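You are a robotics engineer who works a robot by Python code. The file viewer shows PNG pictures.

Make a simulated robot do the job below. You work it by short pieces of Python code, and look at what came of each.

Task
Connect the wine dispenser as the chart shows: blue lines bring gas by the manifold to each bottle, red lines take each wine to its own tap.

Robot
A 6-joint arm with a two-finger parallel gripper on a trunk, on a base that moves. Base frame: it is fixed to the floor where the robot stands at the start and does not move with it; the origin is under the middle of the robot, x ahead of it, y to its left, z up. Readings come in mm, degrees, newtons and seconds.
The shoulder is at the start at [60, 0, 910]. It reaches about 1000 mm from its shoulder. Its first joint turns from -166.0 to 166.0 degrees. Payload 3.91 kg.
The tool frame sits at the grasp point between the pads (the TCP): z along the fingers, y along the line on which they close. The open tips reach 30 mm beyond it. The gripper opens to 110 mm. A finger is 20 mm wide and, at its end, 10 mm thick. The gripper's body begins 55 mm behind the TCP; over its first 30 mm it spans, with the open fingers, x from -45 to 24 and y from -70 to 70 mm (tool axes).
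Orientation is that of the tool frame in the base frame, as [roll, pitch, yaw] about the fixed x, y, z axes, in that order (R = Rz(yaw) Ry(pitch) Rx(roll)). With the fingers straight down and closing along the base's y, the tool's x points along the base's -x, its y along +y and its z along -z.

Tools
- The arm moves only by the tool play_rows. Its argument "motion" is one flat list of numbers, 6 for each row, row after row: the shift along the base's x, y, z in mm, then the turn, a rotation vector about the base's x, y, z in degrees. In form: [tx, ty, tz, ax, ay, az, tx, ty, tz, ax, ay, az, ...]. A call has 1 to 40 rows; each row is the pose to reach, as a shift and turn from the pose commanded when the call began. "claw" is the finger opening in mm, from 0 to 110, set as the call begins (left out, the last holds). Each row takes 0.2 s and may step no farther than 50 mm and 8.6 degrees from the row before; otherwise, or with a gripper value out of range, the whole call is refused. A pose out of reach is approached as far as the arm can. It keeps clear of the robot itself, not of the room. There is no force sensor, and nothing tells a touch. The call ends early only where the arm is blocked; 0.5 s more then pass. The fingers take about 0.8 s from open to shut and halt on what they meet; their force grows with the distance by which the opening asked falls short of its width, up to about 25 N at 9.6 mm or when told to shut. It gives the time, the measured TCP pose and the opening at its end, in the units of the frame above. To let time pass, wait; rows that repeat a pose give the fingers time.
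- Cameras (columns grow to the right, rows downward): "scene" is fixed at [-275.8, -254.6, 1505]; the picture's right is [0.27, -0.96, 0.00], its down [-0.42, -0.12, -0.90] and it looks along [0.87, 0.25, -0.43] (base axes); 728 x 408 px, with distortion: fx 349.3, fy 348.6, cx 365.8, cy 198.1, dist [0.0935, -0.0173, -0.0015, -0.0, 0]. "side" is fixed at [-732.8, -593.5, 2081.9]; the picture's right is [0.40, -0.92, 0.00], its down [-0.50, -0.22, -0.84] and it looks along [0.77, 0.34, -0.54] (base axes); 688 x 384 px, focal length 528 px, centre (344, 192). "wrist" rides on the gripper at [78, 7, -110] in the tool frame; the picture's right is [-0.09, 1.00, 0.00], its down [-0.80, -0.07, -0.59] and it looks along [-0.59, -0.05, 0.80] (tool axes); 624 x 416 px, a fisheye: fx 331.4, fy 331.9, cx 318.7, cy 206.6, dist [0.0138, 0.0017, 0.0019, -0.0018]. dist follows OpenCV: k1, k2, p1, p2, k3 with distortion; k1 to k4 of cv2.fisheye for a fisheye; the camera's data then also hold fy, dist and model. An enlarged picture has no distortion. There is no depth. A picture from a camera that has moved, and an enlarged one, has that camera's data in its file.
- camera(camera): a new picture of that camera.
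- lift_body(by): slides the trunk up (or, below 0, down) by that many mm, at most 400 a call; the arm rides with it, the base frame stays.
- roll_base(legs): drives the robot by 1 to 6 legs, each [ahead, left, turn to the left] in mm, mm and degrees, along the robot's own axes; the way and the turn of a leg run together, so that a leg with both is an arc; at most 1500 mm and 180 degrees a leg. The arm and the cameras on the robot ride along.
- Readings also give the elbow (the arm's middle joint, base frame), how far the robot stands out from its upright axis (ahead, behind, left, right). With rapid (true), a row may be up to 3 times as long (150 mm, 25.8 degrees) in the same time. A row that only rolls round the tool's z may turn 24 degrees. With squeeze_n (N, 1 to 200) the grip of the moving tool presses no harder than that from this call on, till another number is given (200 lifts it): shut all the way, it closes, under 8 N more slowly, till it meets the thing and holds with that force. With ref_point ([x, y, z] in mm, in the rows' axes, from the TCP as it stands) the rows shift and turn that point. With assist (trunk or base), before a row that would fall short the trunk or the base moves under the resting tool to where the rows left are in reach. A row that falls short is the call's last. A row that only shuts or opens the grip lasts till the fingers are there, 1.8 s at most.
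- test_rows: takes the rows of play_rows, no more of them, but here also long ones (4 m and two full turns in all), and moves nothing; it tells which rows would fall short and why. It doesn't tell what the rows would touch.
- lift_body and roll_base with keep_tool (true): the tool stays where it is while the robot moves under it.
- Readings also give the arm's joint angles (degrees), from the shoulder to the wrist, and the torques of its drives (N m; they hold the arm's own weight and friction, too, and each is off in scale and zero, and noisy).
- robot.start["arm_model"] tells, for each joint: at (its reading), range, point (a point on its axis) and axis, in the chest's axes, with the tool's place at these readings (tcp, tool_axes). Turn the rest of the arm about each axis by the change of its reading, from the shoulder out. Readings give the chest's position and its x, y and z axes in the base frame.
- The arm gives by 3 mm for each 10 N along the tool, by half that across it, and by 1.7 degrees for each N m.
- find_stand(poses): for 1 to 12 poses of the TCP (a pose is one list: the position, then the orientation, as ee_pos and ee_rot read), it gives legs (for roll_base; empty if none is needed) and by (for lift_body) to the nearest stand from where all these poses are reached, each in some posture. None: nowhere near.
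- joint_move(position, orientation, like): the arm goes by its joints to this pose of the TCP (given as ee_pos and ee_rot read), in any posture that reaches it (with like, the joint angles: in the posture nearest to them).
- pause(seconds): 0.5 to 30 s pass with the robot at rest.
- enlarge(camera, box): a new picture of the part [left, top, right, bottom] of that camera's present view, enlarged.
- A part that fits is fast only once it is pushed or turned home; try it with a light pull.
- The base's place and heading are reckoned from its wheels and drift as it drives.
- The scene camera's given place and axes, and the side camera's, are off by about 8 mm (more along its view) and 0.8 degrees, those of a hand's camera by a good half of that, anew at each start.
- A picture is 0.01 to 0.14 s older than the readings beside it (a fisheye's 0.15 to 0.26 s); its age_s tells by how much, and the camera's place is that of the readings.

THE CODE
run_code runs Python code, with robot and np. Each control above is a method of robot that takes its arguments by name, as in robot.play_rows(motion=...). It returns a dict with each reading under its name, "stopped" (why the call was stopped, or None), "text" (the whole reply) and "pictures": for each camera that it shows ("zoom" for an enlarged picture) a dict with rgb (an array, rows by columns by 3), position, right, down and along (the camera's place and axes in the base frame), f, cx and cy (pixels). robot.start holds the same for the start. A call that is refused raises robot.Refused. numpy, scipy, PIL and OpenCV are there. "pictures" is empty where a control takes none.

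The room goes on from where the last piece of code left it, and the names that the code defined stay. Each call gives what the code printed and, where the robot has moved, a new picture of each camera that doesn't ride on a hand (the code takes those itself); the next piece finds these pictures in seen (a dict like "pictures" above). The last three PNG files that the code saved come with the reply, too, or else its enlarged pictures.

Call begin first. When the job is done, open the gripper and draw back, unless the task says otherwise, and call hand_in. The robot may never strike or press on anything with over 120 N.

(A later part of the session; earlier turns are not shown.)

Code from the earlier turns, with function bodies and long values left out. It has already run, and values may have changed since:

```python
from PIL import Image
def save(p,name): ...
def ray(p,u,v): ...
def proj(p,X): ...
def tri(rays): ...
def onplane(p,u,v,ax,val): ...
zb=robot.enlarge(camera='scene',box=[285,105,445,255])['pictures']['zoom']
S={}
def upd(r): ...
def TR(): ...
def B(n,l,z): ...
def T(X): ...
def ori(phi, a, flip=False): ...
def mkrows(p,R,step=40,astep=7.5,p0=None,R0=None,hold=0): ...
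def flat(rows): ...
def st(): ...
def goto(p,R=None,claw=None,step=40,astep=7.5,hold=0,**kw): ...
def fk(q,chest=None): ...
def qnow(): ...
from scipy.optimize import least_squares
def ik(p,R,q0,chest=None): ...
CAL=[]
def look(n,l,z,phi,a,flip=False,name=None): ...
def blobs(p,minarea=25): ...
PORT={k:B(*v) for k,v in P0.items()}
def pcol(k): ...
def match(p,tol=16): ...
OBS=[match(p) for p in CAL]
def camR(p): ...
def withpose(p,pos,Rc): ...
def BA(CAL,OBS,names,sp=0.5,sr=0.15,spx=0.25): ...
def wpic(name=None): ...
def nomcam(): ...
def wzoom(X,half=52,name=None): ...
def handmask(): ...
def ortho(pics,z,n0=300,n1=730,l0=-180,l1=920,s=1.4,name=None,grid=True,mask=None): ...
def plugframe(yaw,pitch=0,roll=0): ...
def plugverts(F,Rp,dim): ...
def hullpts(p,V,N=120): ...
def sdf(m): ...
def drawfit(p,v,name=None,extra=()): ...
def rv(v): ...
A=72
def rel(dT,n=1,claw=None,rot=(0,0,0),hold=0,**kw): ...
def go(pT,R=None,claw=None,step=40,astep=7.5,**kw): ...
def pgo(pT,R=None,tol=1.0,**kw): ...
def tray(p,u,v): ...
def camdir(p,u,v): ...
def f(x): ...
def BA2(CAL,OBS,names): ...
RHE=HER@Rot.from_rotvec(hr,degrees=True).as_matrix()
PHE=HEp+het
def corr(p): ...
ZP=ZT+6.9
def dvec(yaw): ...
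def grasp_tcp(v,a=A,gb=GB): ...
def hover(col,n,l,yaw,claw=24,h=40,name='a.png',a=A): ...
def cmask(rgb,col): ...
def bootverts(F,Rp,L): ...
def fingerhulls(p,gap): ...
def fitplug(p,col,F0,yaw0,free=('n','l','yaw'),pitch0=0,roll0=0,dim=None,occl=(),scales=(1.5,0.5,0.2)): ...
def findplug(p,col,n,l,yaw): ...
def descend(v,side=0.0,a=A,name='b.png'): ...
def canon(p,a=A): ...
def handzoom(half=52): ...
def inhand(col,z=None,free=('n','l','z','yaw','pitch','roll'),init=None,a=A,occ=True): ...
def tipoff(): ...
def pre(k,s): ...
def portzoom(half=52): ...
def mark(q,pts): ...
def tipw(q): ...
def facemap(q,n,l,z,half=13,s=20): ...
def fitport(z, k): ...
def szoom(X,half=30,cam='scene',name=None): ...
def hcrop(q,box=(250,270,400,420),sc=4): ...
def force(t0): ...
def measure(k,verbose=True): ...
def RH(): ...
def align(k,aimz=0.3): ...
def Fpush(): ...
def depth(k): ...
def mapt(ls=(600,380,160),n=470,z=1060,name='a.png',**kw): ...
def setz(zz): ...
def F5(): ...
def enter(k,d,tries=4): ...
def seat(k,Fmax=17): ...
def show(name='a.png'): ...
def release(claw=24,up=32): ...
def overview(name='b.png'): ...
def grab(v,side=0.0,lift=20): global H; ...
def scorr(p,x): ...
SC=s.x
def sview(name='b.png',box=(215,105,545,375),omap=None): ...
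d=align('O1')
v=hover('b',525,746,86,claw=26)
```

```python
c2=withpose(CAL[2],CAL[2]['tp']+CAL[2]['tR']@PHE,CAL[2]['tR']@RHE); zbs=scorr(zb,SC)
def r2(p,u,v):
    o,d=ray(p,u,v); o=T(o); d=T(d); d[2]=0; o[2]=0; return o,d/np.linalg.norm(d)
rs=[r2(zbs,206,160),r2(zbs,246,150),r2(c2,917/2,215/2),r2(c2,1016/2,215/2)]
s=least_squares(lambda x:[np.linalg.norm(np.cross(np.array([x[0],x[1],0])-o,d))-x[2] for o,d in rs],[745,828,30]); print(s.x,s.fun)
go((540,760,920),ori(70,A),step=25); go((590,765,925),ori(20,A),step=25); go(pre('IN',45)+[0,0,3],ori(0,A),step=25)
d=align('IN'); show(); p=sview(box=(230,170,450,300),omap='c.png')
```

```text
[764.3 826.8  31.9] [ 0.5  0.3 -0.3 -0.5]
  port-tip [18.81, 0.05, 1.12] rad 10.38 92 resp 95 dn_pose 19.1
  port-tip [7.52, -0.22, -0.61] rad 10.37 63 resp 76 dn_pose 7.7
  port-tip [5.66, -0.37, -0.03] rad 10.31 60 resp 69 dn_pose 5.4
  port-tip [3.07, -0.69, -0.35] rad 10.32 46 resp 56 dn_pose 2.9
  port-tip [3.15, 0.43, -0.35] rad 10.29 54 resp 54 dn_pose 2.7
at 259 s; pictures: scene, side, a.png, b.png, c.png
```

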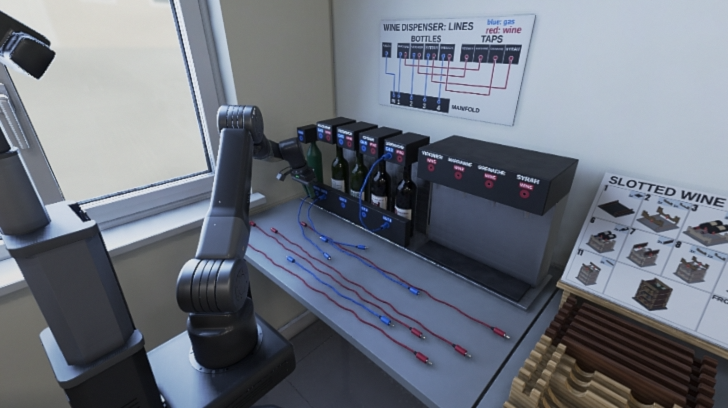

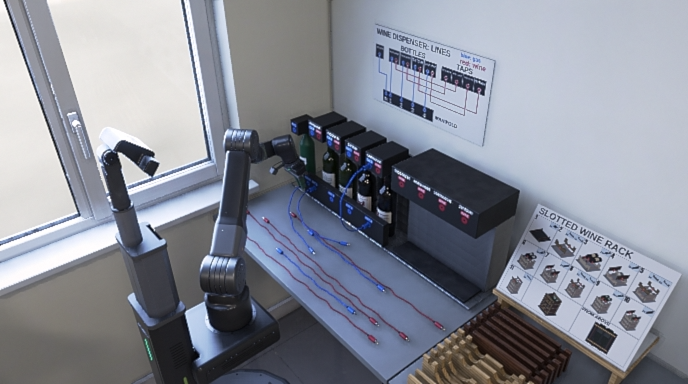

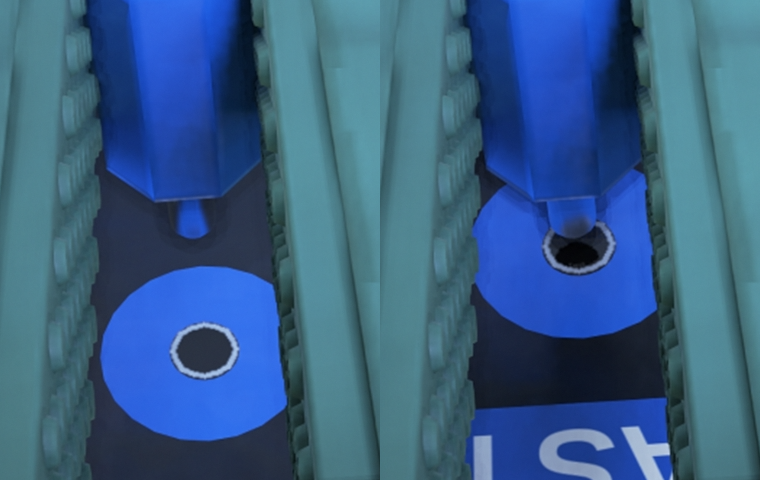

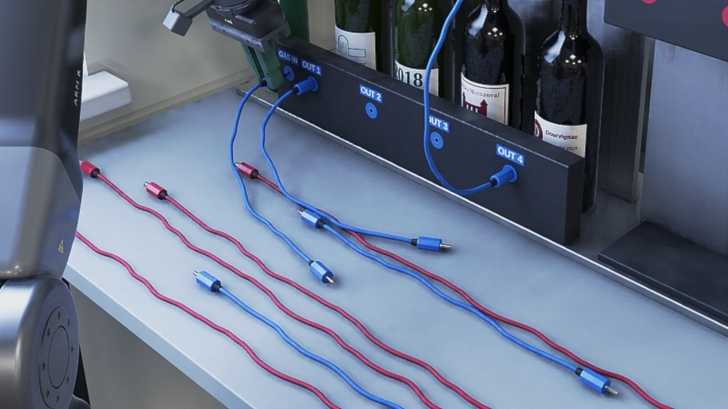

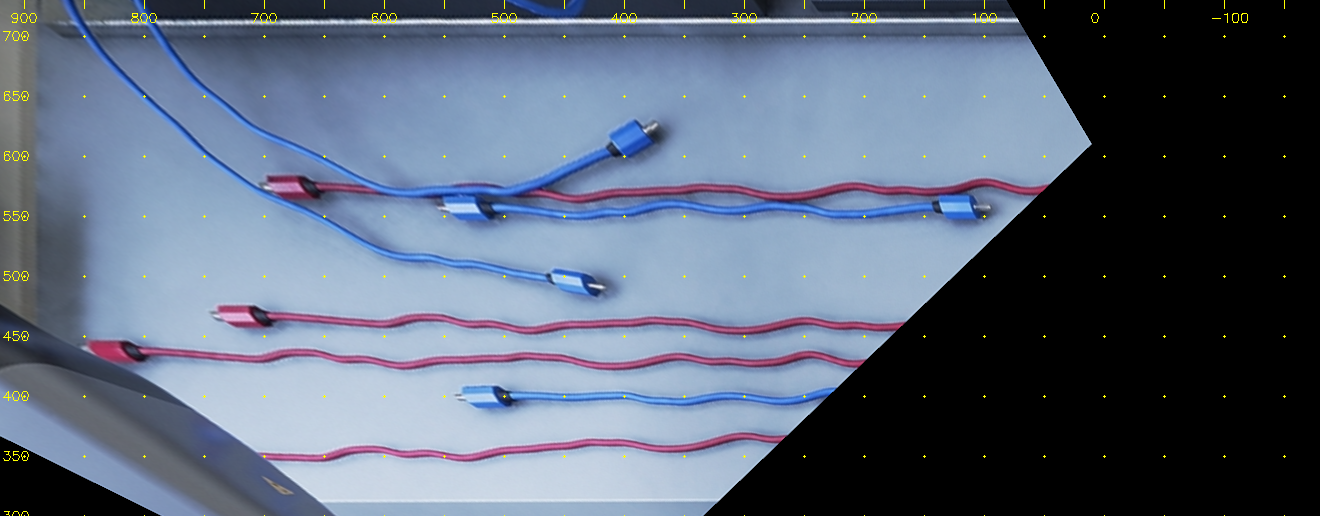

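```python
ok=enter('IN',d) and seat('IN'); print(ok); show('c.png')
if ok:
    release(); go((520,620,960),ori(-50,A),claw=26); p=sview(name=None,box=(230,170,450,300),omap='b.png')
    go((500,490,930),ori(-98,A))
    v=hover('b',498,455,-100,claw=24); st()
```

```text
enter adv 1.0 depth 1.1 F 0.3 [ 0.1 -0.1  0.1]
  enter adv 2.8 depth 1.7 F 0.5 [ 1.7 -0.5 -2.8]
  enter adv 4.6 depth 3.4 F 1.9 [ 4.7 -1.  -2.3]
  seat [(np.float64(5.6), np.float64(1.0)), (np.float64(5.9), np.float64(1.5)), (np.float64(6.0), np.float64(3.3)), (np.float64(8.5), np.float64(7.2)), (np.float64(10.8), np.float64(6.2)), (np.float64(12.3), np.float64(5.0)), (np.float64(12.6), np.float64(7.0)), (np.float64(12.5), np.float64(11.9)), (np.float64(13.1), np.float64(16.6)), (np.float64(13.2), np.float64(19.2))]
  pull [(np.float64(13.3), np.float64(6.5)), (np.float64(13.1), np.float64(2.0)), (np.float64(13.1), np.float64(1.7)), (np.float64(13.1), np.float64(0.8)), (np.float64(13.1), np.float64(-1.9))] depth 13.5 -> 13.1
  again 6.9, rest 2.3
False
at 272 s; pictures: scene, side, c.png
```

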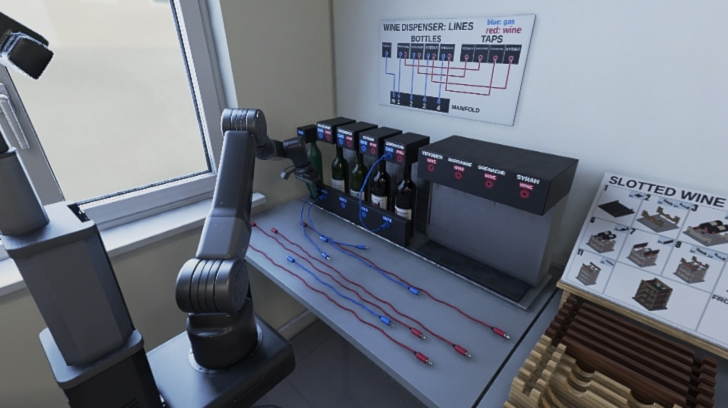

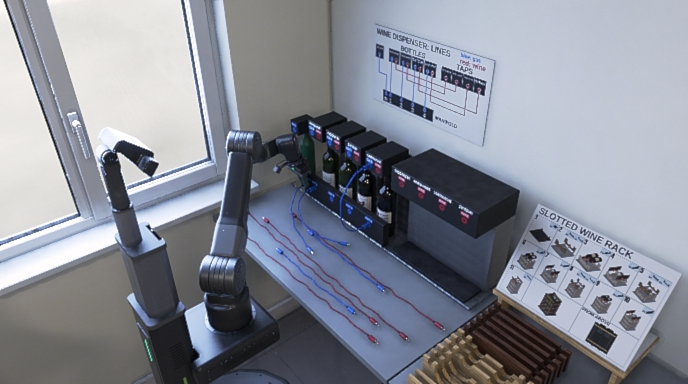

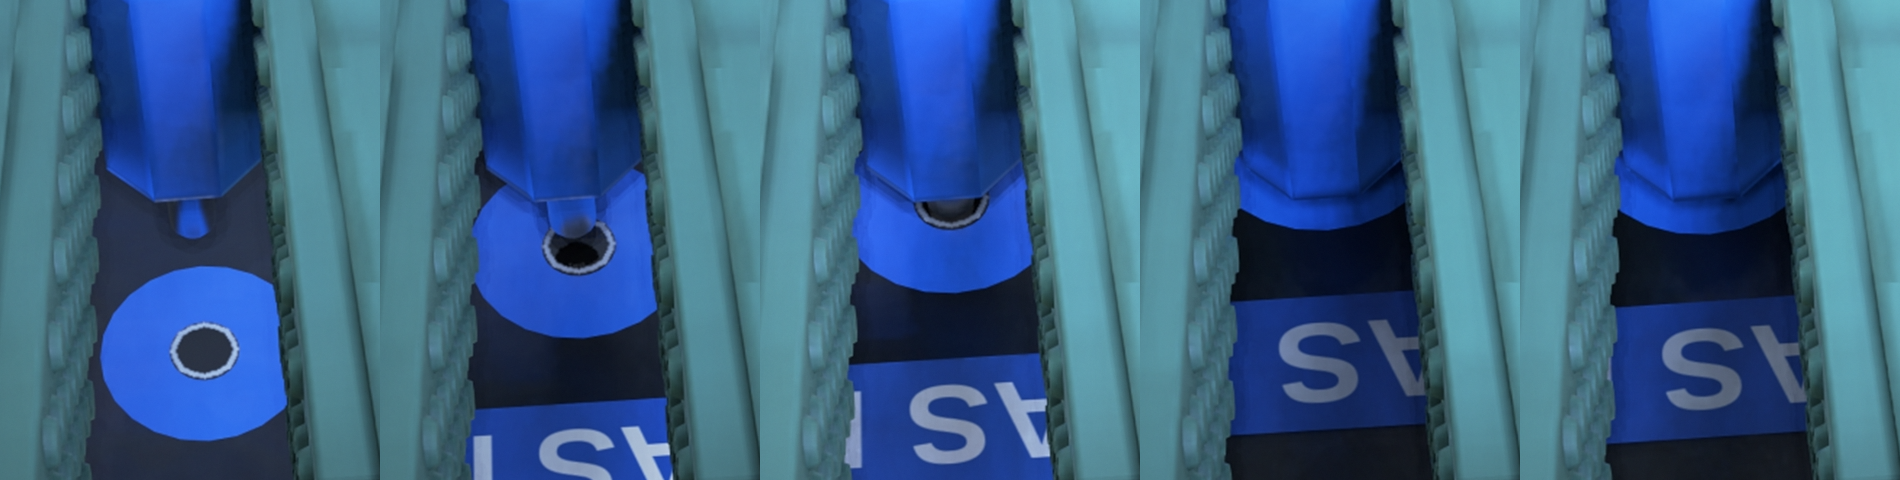

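```python
def lg(k): return '%.1f/%.1f'%(depth(k),F5())
def pulltest(k,d1):
    rel((-F5()/2.1,0,0),n=2); log=[lg(k)]
    for i in range(8):
        if F5()<-2.6: break
        rel((-1.2,0,0)); log.append(lg(k))
    upd(robot.pause(seconds=0.5)); q=portzoom(); S['ims'].append(q['rgb']); d2=T(tipw(q))[0]-T(PORT[k])[0]; Fp=F5()
    print('  pull',*log,'depth %.1f -> %.1f'%(d1,d2))
    rel((7,0,0),n=2); F=F5(); rel((-F/2.1,0,0)); print('  again %.1f, rest %.1f'%(F,F5()))
    return Fp<-2 and d2>d1-2.0
def seat(k,Fmax=16):
    log=[]
    for i in range(16):
        rel((2,0,0)); F=F5(); dep=depth(k); log.append(lg(k))
        if (F>Fmax and dep>11.5) or F>Fmax+6: break
    print('  seat',*log); upd(robot.pause(seconds=0.5)); q=portzoom(); S['ims'].append(q['rgb']); d1=T(tipw(q))[0]-T(PORT[k])[0]
    if d1<11.5: print('  NOT HOME?',d1); return False
    return pulltest(k,d1)
ok=pulltest('IN',13.3); print(ok)
if ok:
    release(); go((520,620,960),ori(-50,A),claw=26); p=sview(name=None,box=(230,170,450,300),omap='b.png')
    go((500,490,930),ori(-98,A))
    v=hover('b',498,455,-100,claw=24); st()
```

```text
pull 13.1/0.2 13.1/-2.1 13.0/-8.1 depth 13.3 -> 12.8
  again 6.8, rest 2.7
True
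{'n': 490.74, 'l': 434.49, 'z': 806.9, 'yaw': -98.44, 'pitch': 0.0, 'roll': 0.0, 'w': 13.8, 'L': 26.0, 'inl': 1.0}
T [499.2 465.9 873.1] gap 24.3 j [-30.2, 37.1, 0.0, 99.1, -16.1, 56.7, 142.1] stop None t 282.4
at 282 s; pictures: scene, side, b.png, a.png
```

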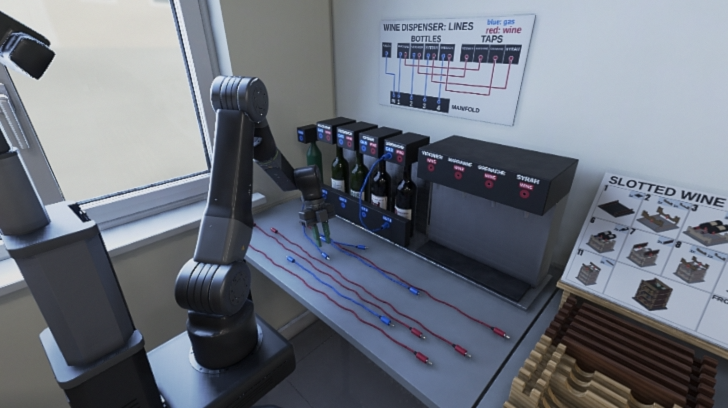

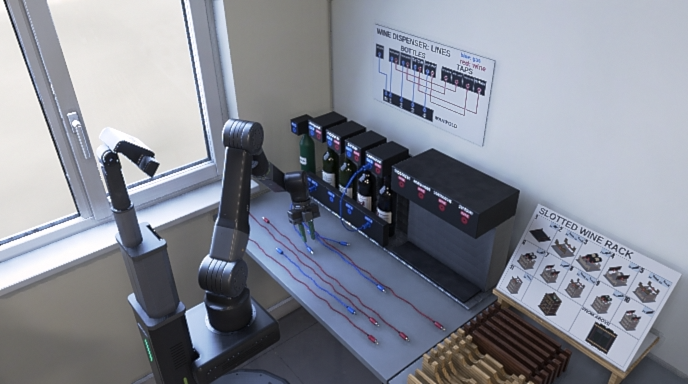

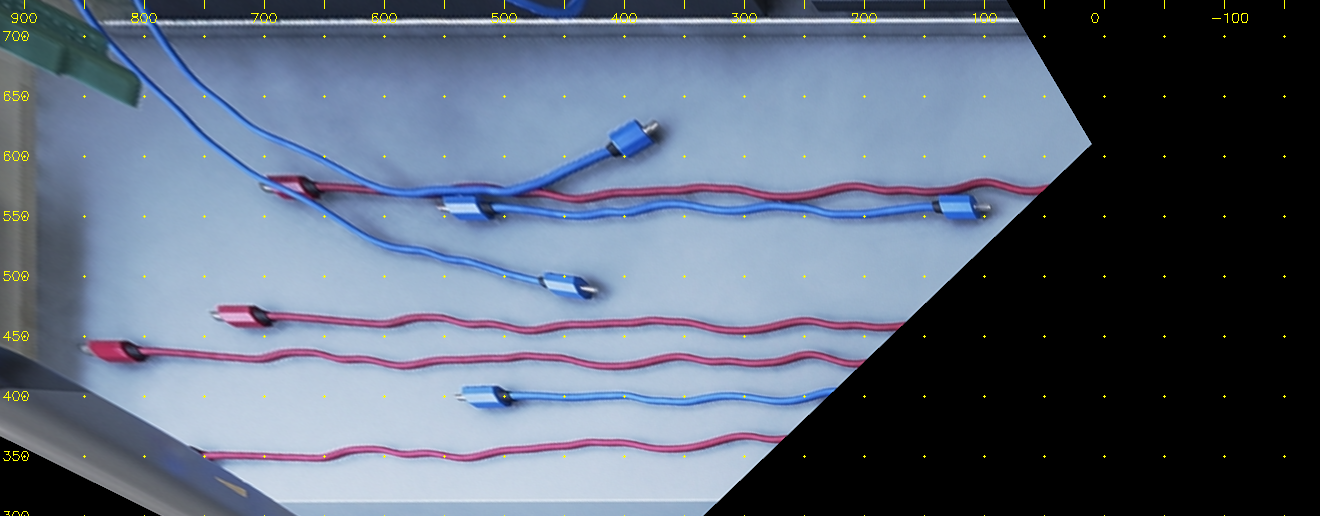

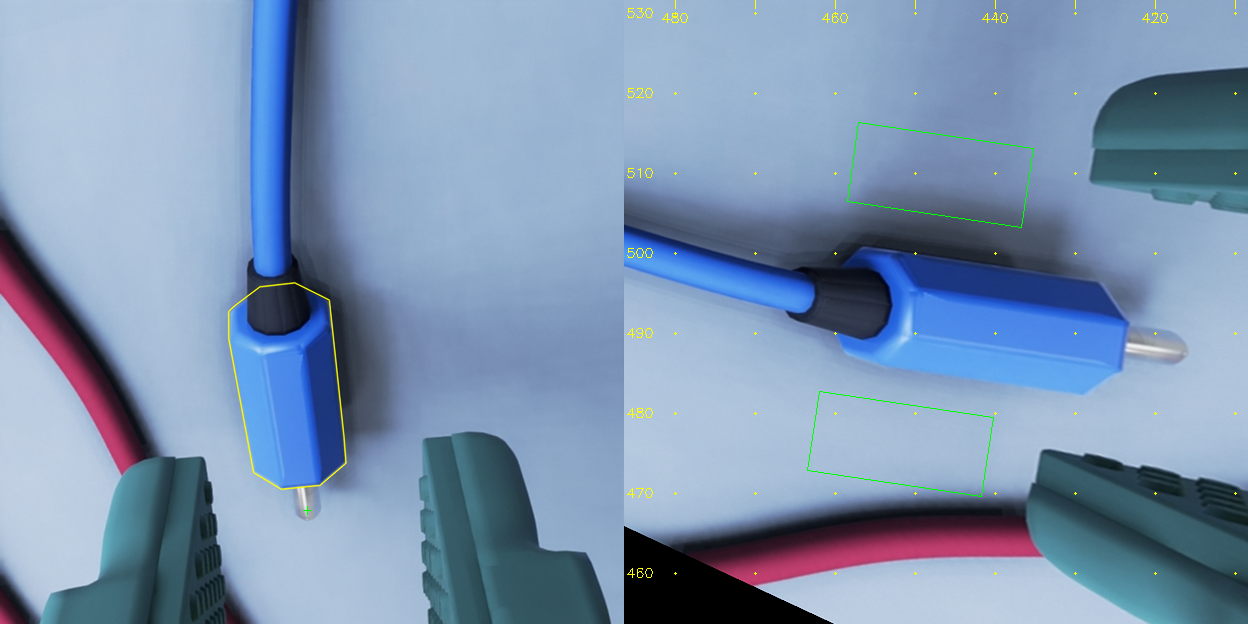

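```python
vIN=v
go((480,560,1000),ori(-30,A),claw=110); go((500,660,1060),ori(70,60)); upd(robot.pause(seconds=0.5)); wa=wpic('a.png'); st()
go((600,720,1130),ori(30,60)); upd(robot.pause(seconds=0.5)); wb=wpic('b.png'); st()
sw=sview('c.png',box=(205,90,345,230))
```

```text
T [ 500.2  661.5 1059.4] gap 110.1 j [-36.9, 19.3, 0.0, 85.5, 20.6, 50.8, -41.6] stop None t 289.3
T [ 599.7  720.5 1129.9] gap 110.1 j [-43.4, 29.0, 0.0, 65.7, -9.1, 56.6, 17.9] stop None t 291.4
at 291 s; pictures: scene, side, a.png, b.png, c.png
```

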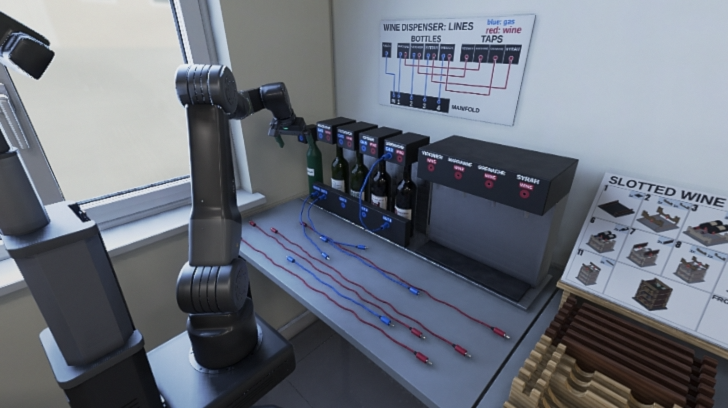

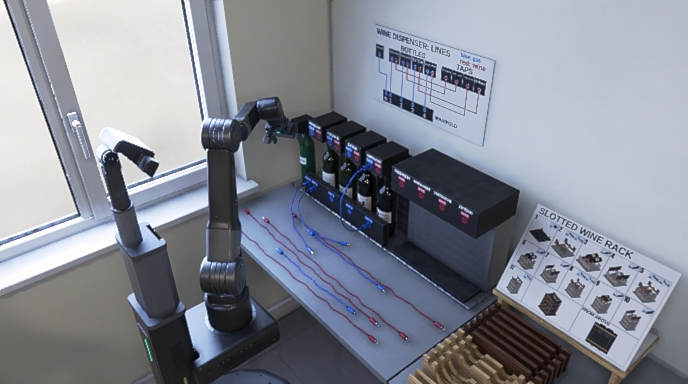

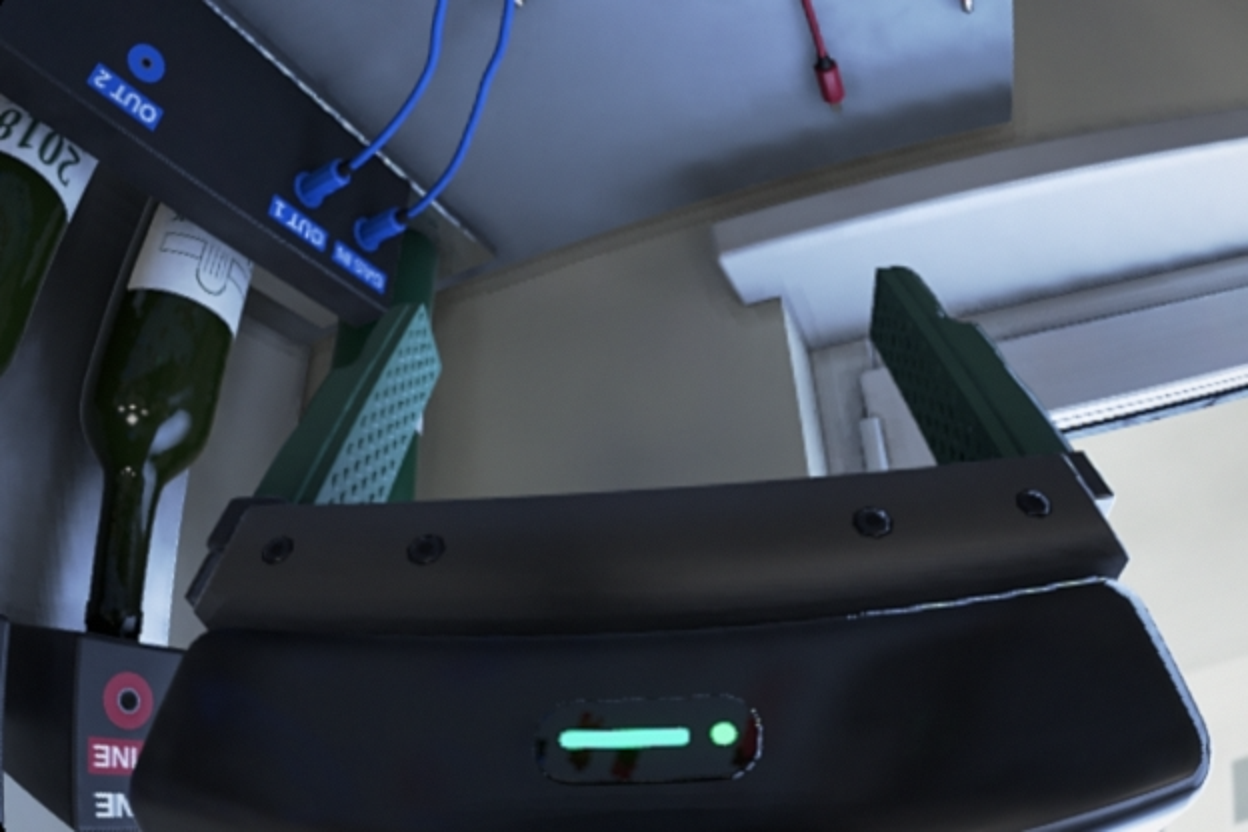

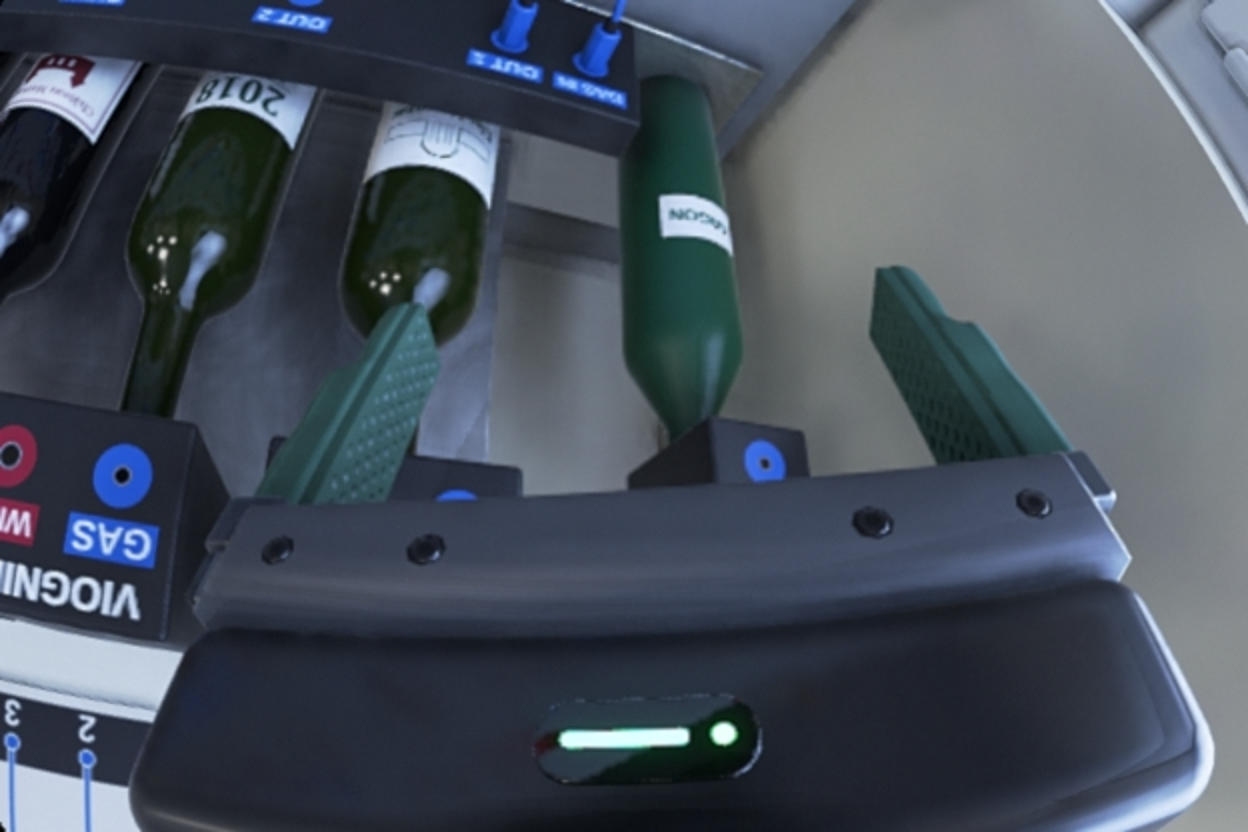

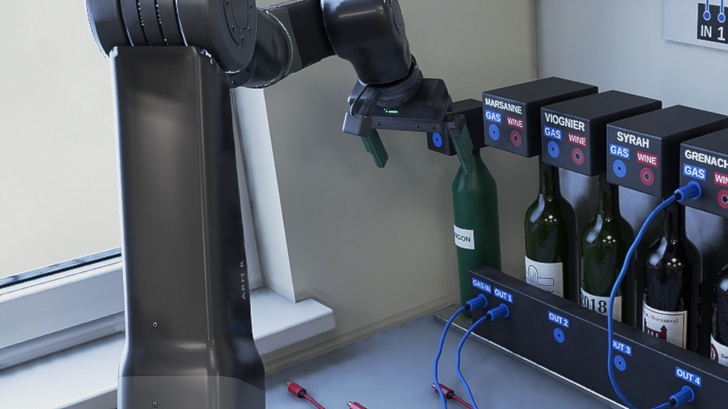

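```python
for a,b in [((745,305),(311,297)),((781,297),(295,303)),((719,256),(334,311))]:
    X,e=tri([ray(wa,a[0]/2-.25,a[1]/2-.25),ray(sw,*b)]); print(T(X),e)
X,e=tri([ray(wb,765/2-.25,463/2-.25),ray(c2,*OBS[2]['A']),ray(zbs,190,89),ray(sw,437,139.5)]); print('argon',T(X),e)
X,e=tri([r2(wa,809/2,474/2),r2(wb,1190/2,130/2),r2(sw,280,190),(np.zeros(3),np.array([1.,0,0]))][:3]); print('reveal',X,e)
for ch in (980,1050,1100):
    print(ch,ik(B(690,828,1124),ori(0,A),qnow(),ch))
print(S['r']['chest position'])
```

```text
[532.4 926.9 878.3] [0.39, 0.39]
[507.6 929.7 876.7] [0.98, 0.98]
[532.3 867.3 875.9] [1.29, 1.29]
argon [ 706.8  829.5 1096.7] [0.46, 0.67, 0.49, 0.9]
reveal [507.1 921.2   0. ] [1.08, 0.89, 0.2]
980 (array([-45.8,  66. ,  -0.5, -13.4, 101.8,  43. ]), np.float64(2.4411050718514544e-12))
1050 (array([-45.8,  61.3,  20.3, -13.2,  86.1,  46.7]), np.float64(2.8622674599501955e-13))
1100 (array([-45.7,  61.5,  27.9, -13.4,  78.6,  48.5]), np.float64(1.3184975812863867e-13))
[191.4, 291.9, 977.6]
at 291 s; pictures: none, as the robot has not moved
```

```python
PORT['A']=B(705.6,828.6,1097.0)
go((520,600,1020),ori(-20,A),claw=24); upd(robot.lift_body(by=100,keep_tool=True)); st()
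go((500,490,930),ori(-98,A))
v=hover('b',492.6,447.5,-98.4,claw=22); st()
grab(v)
```

```text
T [ 521.3  600.1 1018.8] gap 23.8 j [-42.9, 33.0, 0.0, 97.1, -23.4, 44.3, 80.4] stop None t 295.2
{'n': 489.8, 'l': 435.39, 'z': 806.9, 'yaw': -98.35, 'pitch': 0.0, 'roll': 0.0, 'w': 13.8, 'L': 26.0, 'inl': 0.99}
T [493.9 457.9 871.2] gap 21.7 j [-29.4, 48.8, 0.0, 103.1, -20.9, 41.2, 146.7] stop None t 299.5
low {'n': 489.92, 'l': 434.9, 'z': 806.9, 'yaw': -98.34, 'pitch': 0.0, 'roll': 0.0, 'w': 13.8, 'L': 26.0, 'inl': 0.99}
at [ 1.2 -0.2 -0.1]
open {'n': 25.02, 'l': -1.01, 'z': -27.84, 'yaw': -0.0, 'pitch': 0.0, 'roll': -0.29, 'w': 13.8, 'L': 26.0, 'inl': 1.0} z by pose -25.7
held {'n': 24.32, 'l': -0.05, 'z': -27.38, 'yaw': 0.0, 'pitch': 0.0, 'roll': 1.45, 'w': 13.8, 'L': 26.0, 'inl': 1.0} gap 13.1
free {'n': 24.51, 'l': -0.09, 'z': -27.38, 'yaw': -0.65, 'pitch': 1.27, 'roll': 1.09, 'w': 13.8, 'L': 26.0, 'inl': 1.0}
at 305 s; pictures: scene, side, a.png, b.png, c.png
```

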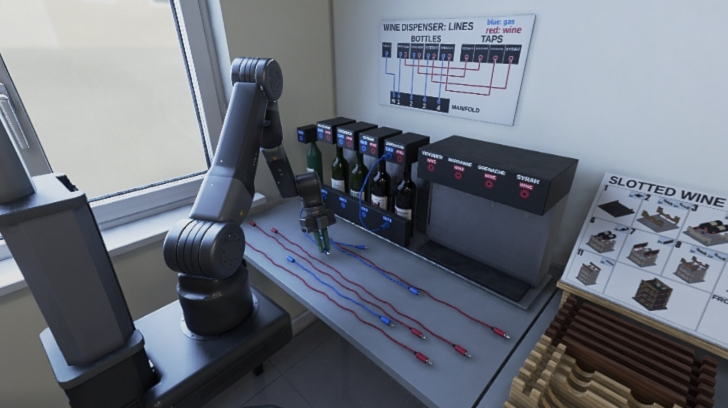

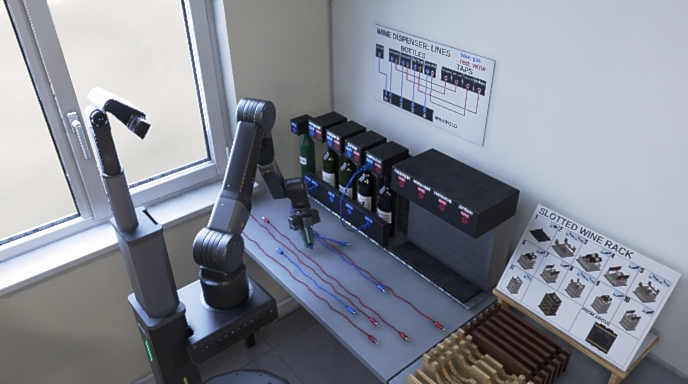

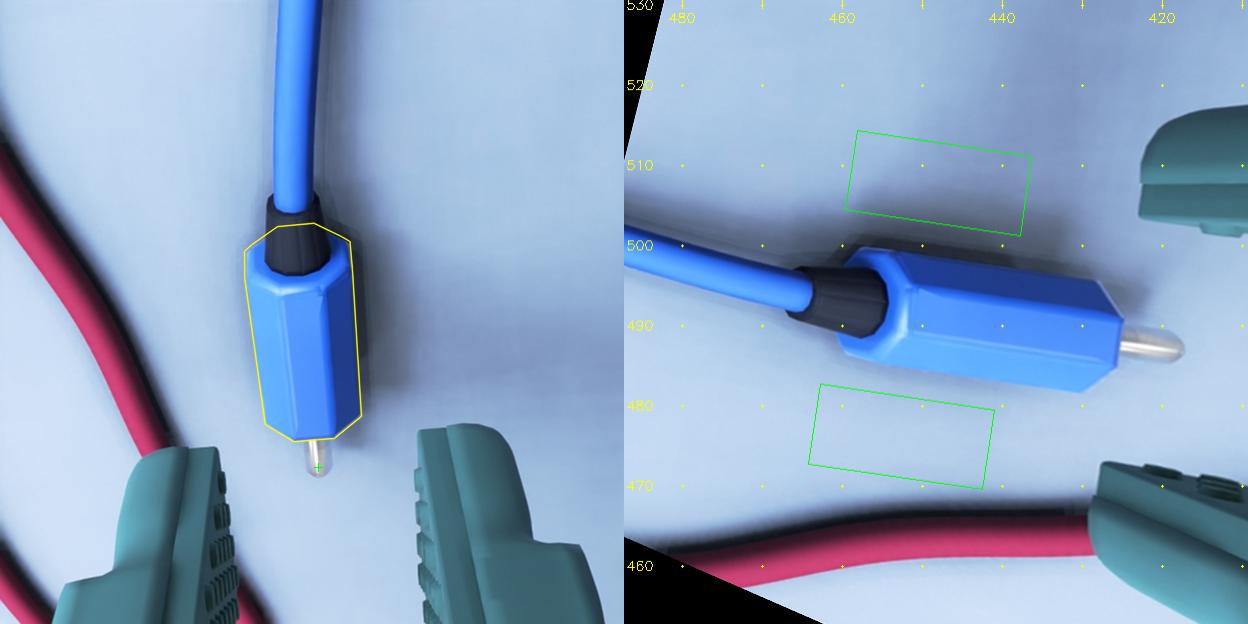

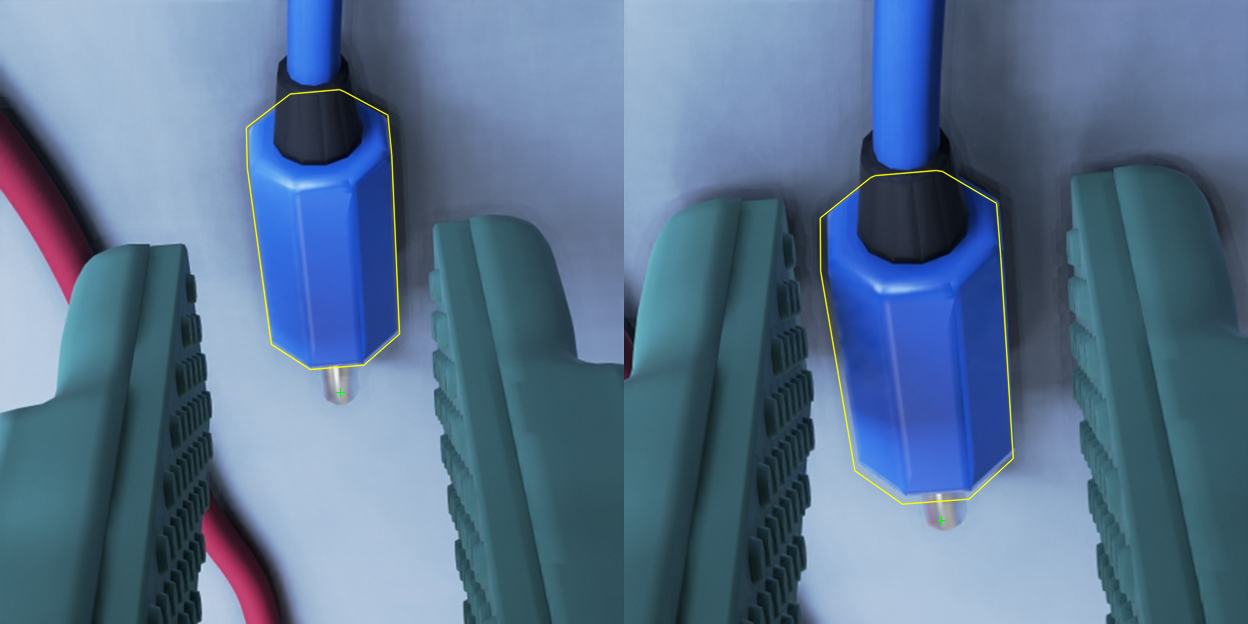

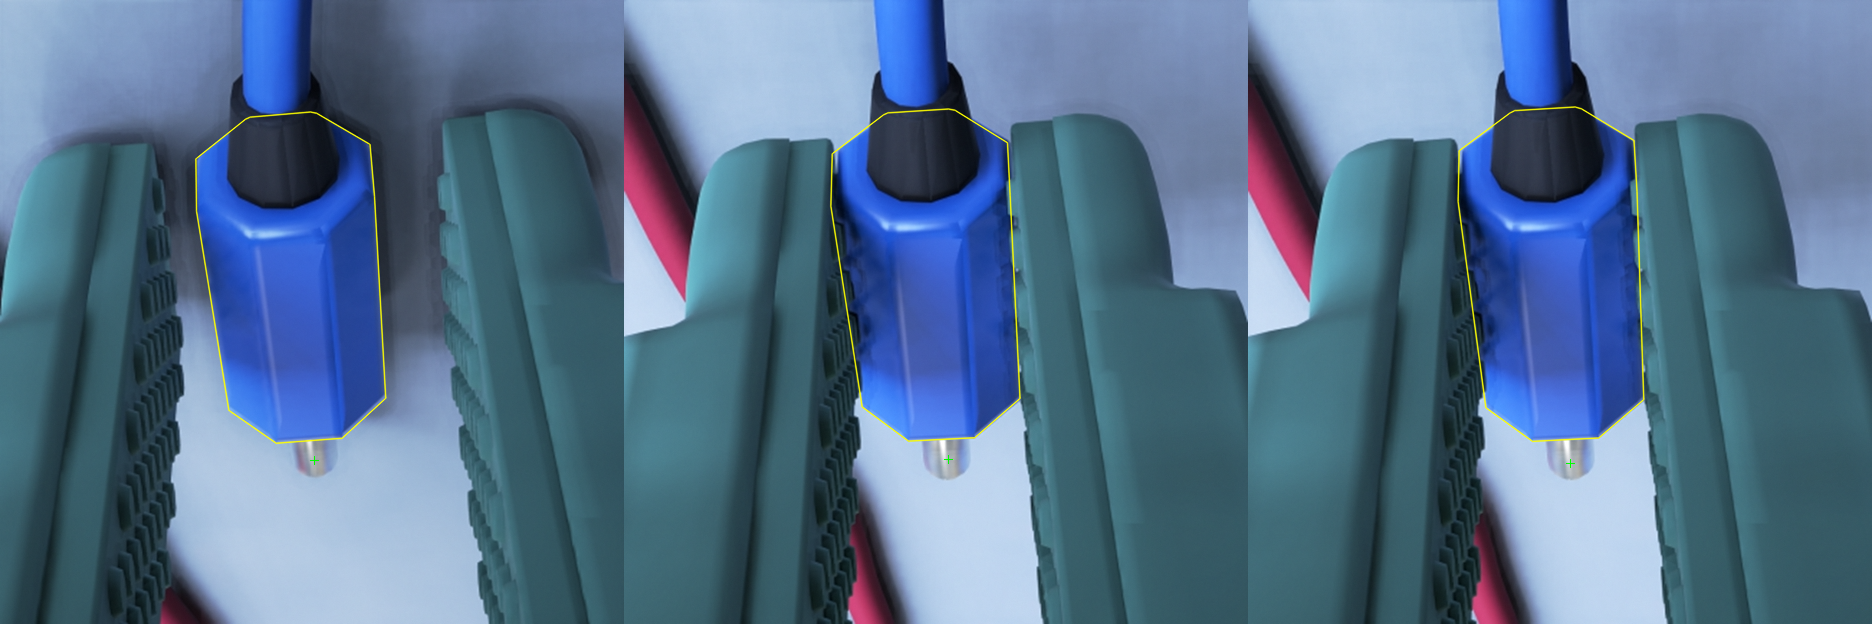

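```python
def plugin(k):
    d=align(k); ok=enter(k,d) and seat(k); print('OK' if ok else 'NOT OK',k); show(); return ok
go((510,520,930),ori(-85,A),step=25); go((540,650,1020),ori(-40,A),step=25); go((580,780,1100),ori(-5,A),step=25); go(pre('A',50),ori(0,A),step=25); st()
ok=plugin('A'); sview('b.png',box=(225,90,385,250))
```

```text
T [ 615.1  829.2 1121.9] gap 13.1 j [-50.5, 51.4, 0.0, 43.8, -14.6, 74.1, 54.9] stop None t 312.0
  port-tip [19.04, -1.23, 0.65] rad 10.41 93 resp 71 dn_pose 19.6
  port-tip [7.16, -0.1, -0.08] rad 10.38 64 resp 59 dn_pose 7.4
  port-tip [4.95, 0.25, -1.05] rad 10.41 55 resp 48 dn_pose 5.4
  port-tip [2.68, 0.53, 0.62] rad 10.29 55 resp 46 dn_pose 2.2
  port-tip [3.56, -0.77, -0.22] rad 10.37 48 resp 46 dn_pose 3.7
  port-tip [3.57, -0.77, -0.18] rad 10.36 48 resp 48 dn_pose 3.7
  port-tip [2.62, 1.15, -0.64] rad 10.37 55 resp 43 dn_pose 2.8
  enter adv 1.0 depth 0.5 F 0.3 [0.  0.  0.2]
  enter adv 2.8 depth 2.3 F -0.1 [ 1.3 -2.1  1.6]
  enter adv 4.6 depth 2.8 F 1.4 [ 2.9 -1.5  2.2]
  enter adv 6.4 depth 4.5 F 3.4 [ 4.8 -0.4  2.5]
  seat 5.4/3.2 7.5/7.6 7.6/8.5 8.6/11.1 11.9/8.4 14.3/10.8 14.3/14.1 14.3/17.0
  pull 14.3/-0.2 14.4/-3.6 depth 13.9 -> 13.7
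  again 9.2, rest 5.1
OK A
at 332 s; pictures: scene, side, a.png, b.png
```

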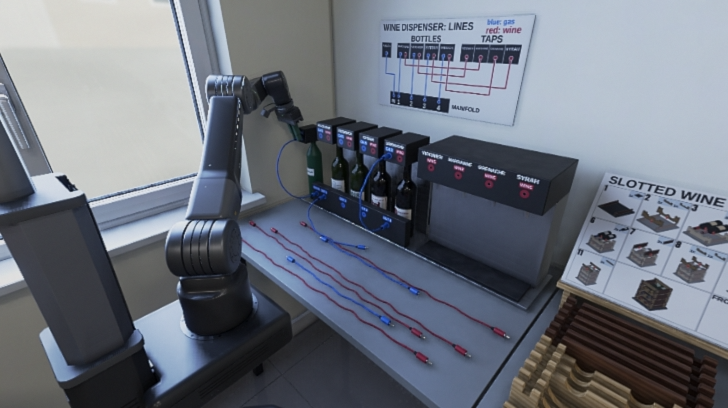

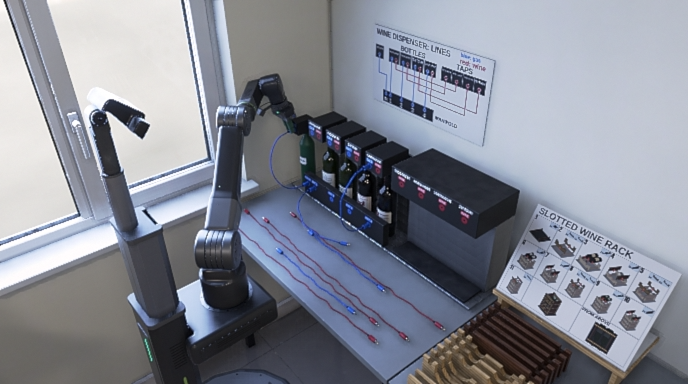

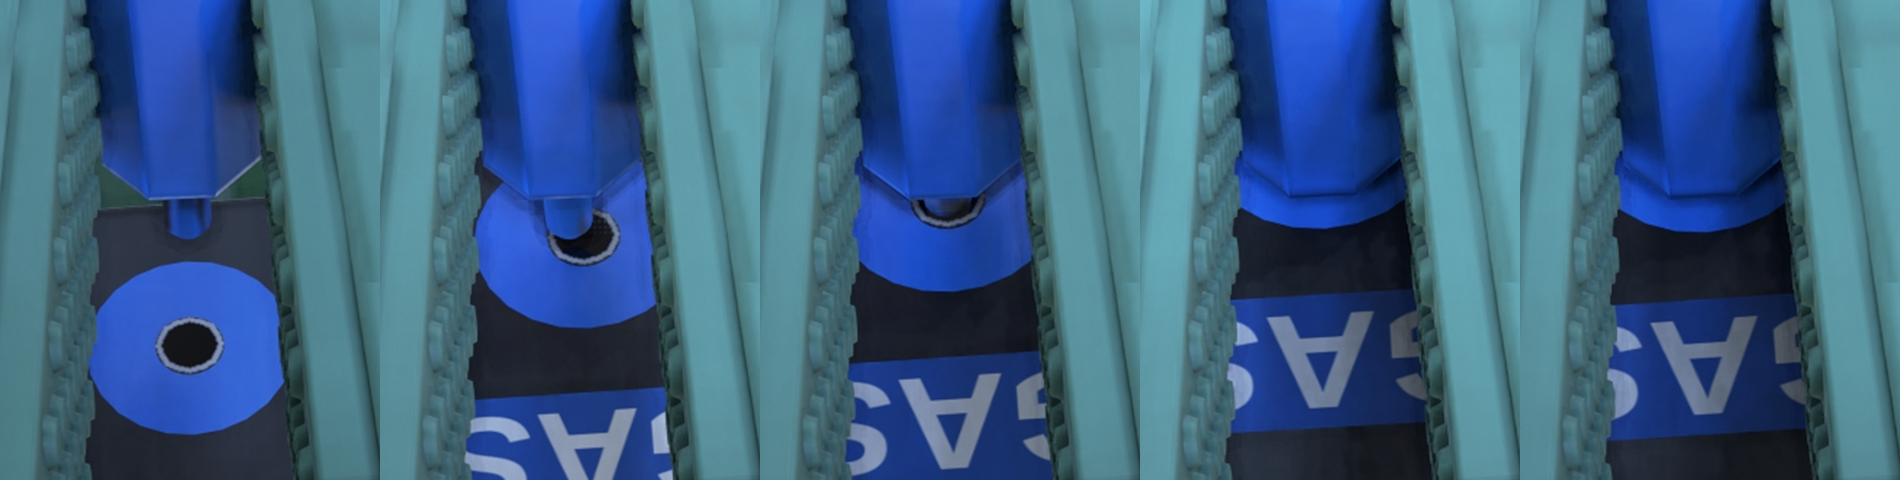

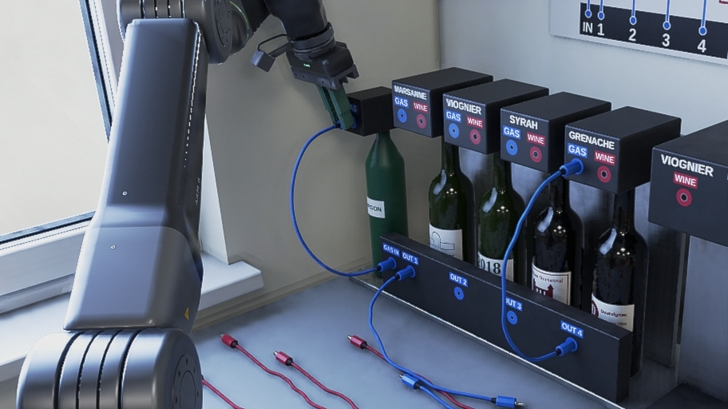

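```python
def release(claw=24,up=32):
    for i in range(3):
        if F5()<2.0: break
        rel((-min(F5()/2.1,2),0,0))
    rel((0,0,0),claw=claw,hold=3); rel((-8,0,up),n=2); rel((-60,0,15),n=2)
release(); go((540,700,1160),ori(0,A)); upd(robot.lift_body(by=-60,keep_tool=True))
go((520,560,1000),ori(-50,A)); go((590,450,900),ori(-80,A),claw=34); upd(robot.pause(seconds=0.5)); wa=wpic('b.png')
z=wzoom(B(614,394,ZP),half=70); v=findplug(z,'b',614,394,-58); print(rv(v)); drawfit(z,v,'a.png'); st()
sw=sview('c.png',box=(300,140,440,280))
```

```text
{'n': 620.54, 'l': 382.9, 'z': 806.9, 'yaw': -59.52, 'pitch': 0.0, 'roll': 0.0, 'w': 13.8, 'L': 26.0, 'inl': 0.99}
T [592.  449.4 901. ] gap 33.8 j [-24.1, 44.1, 0.0, 89.5, -21.9, 53.3, 119.4] stop None t 343.5
at 343 s; pictures: scene, side, b.png, a.png, c.png
```

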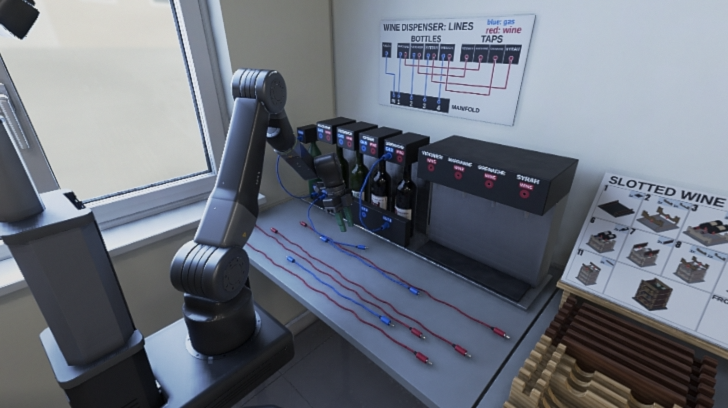

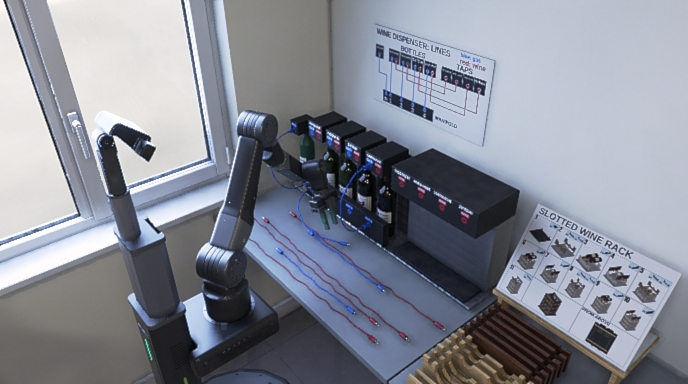

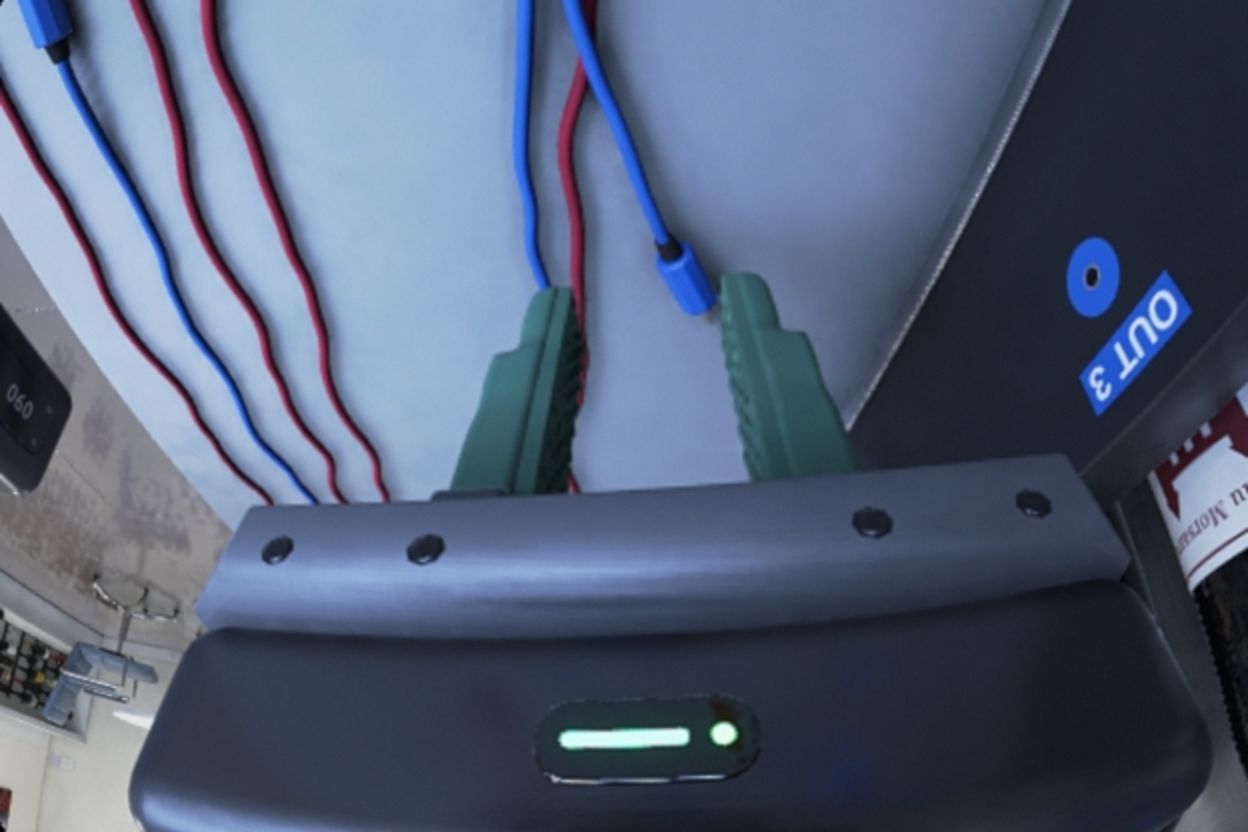

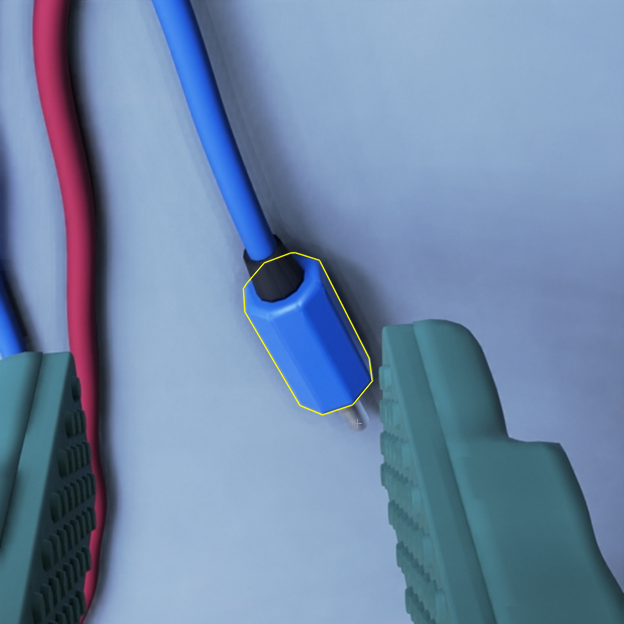

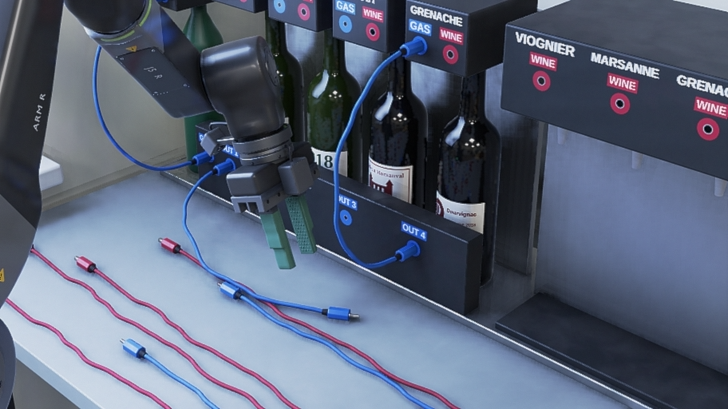

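```python
G=np.array([v['n'],v['l'],0])-15*dvec(v['yaw']); F=G+15*dvec(-80); tp=grasp_tcp(dict(n=F[0],l=F[1],yaw=-80))
pgo(tp+[0,0,18],ori(-80,A),tol=1.5); rel(tp-T(S['p']),n=2); upd(robot.pause(seconds=0.5)); i0=handzoom(70)['rgb']
rel((0,0,0),claw=0,hold=3); print(S['r']['finger_gap']); rel((0,0,6)); rel((-3,52,0),n=3,rot=(0,0,6)); rel((0,0,-6)); i1=handzoom(70)['rgb']
rel((0,0,0),claw=26,hold=3); rel((0,0,40),n=2)
Image.fromarray(np.hstack([i0,i1])).save('c.png')
v=hover('b',610,446,-72,claw=26); st()
```

```text
13.0
{'n': 617.77, 'l': 431.52, 'z': 806.9, 'yaw': -72.72, 'pitch': 0.0, 'roll': 0.0, 'w': 13.8, 'L': 26.0, 'inl': 0.94}
T [607.1 455.4 871.5] gap 25.8 j [-23.9, 47.7, 0.0, 88.7, -23.8, 48.5, 113.9] stop None t 353.1
at 353 s; pictures: scene, side, c.png, a.png
```

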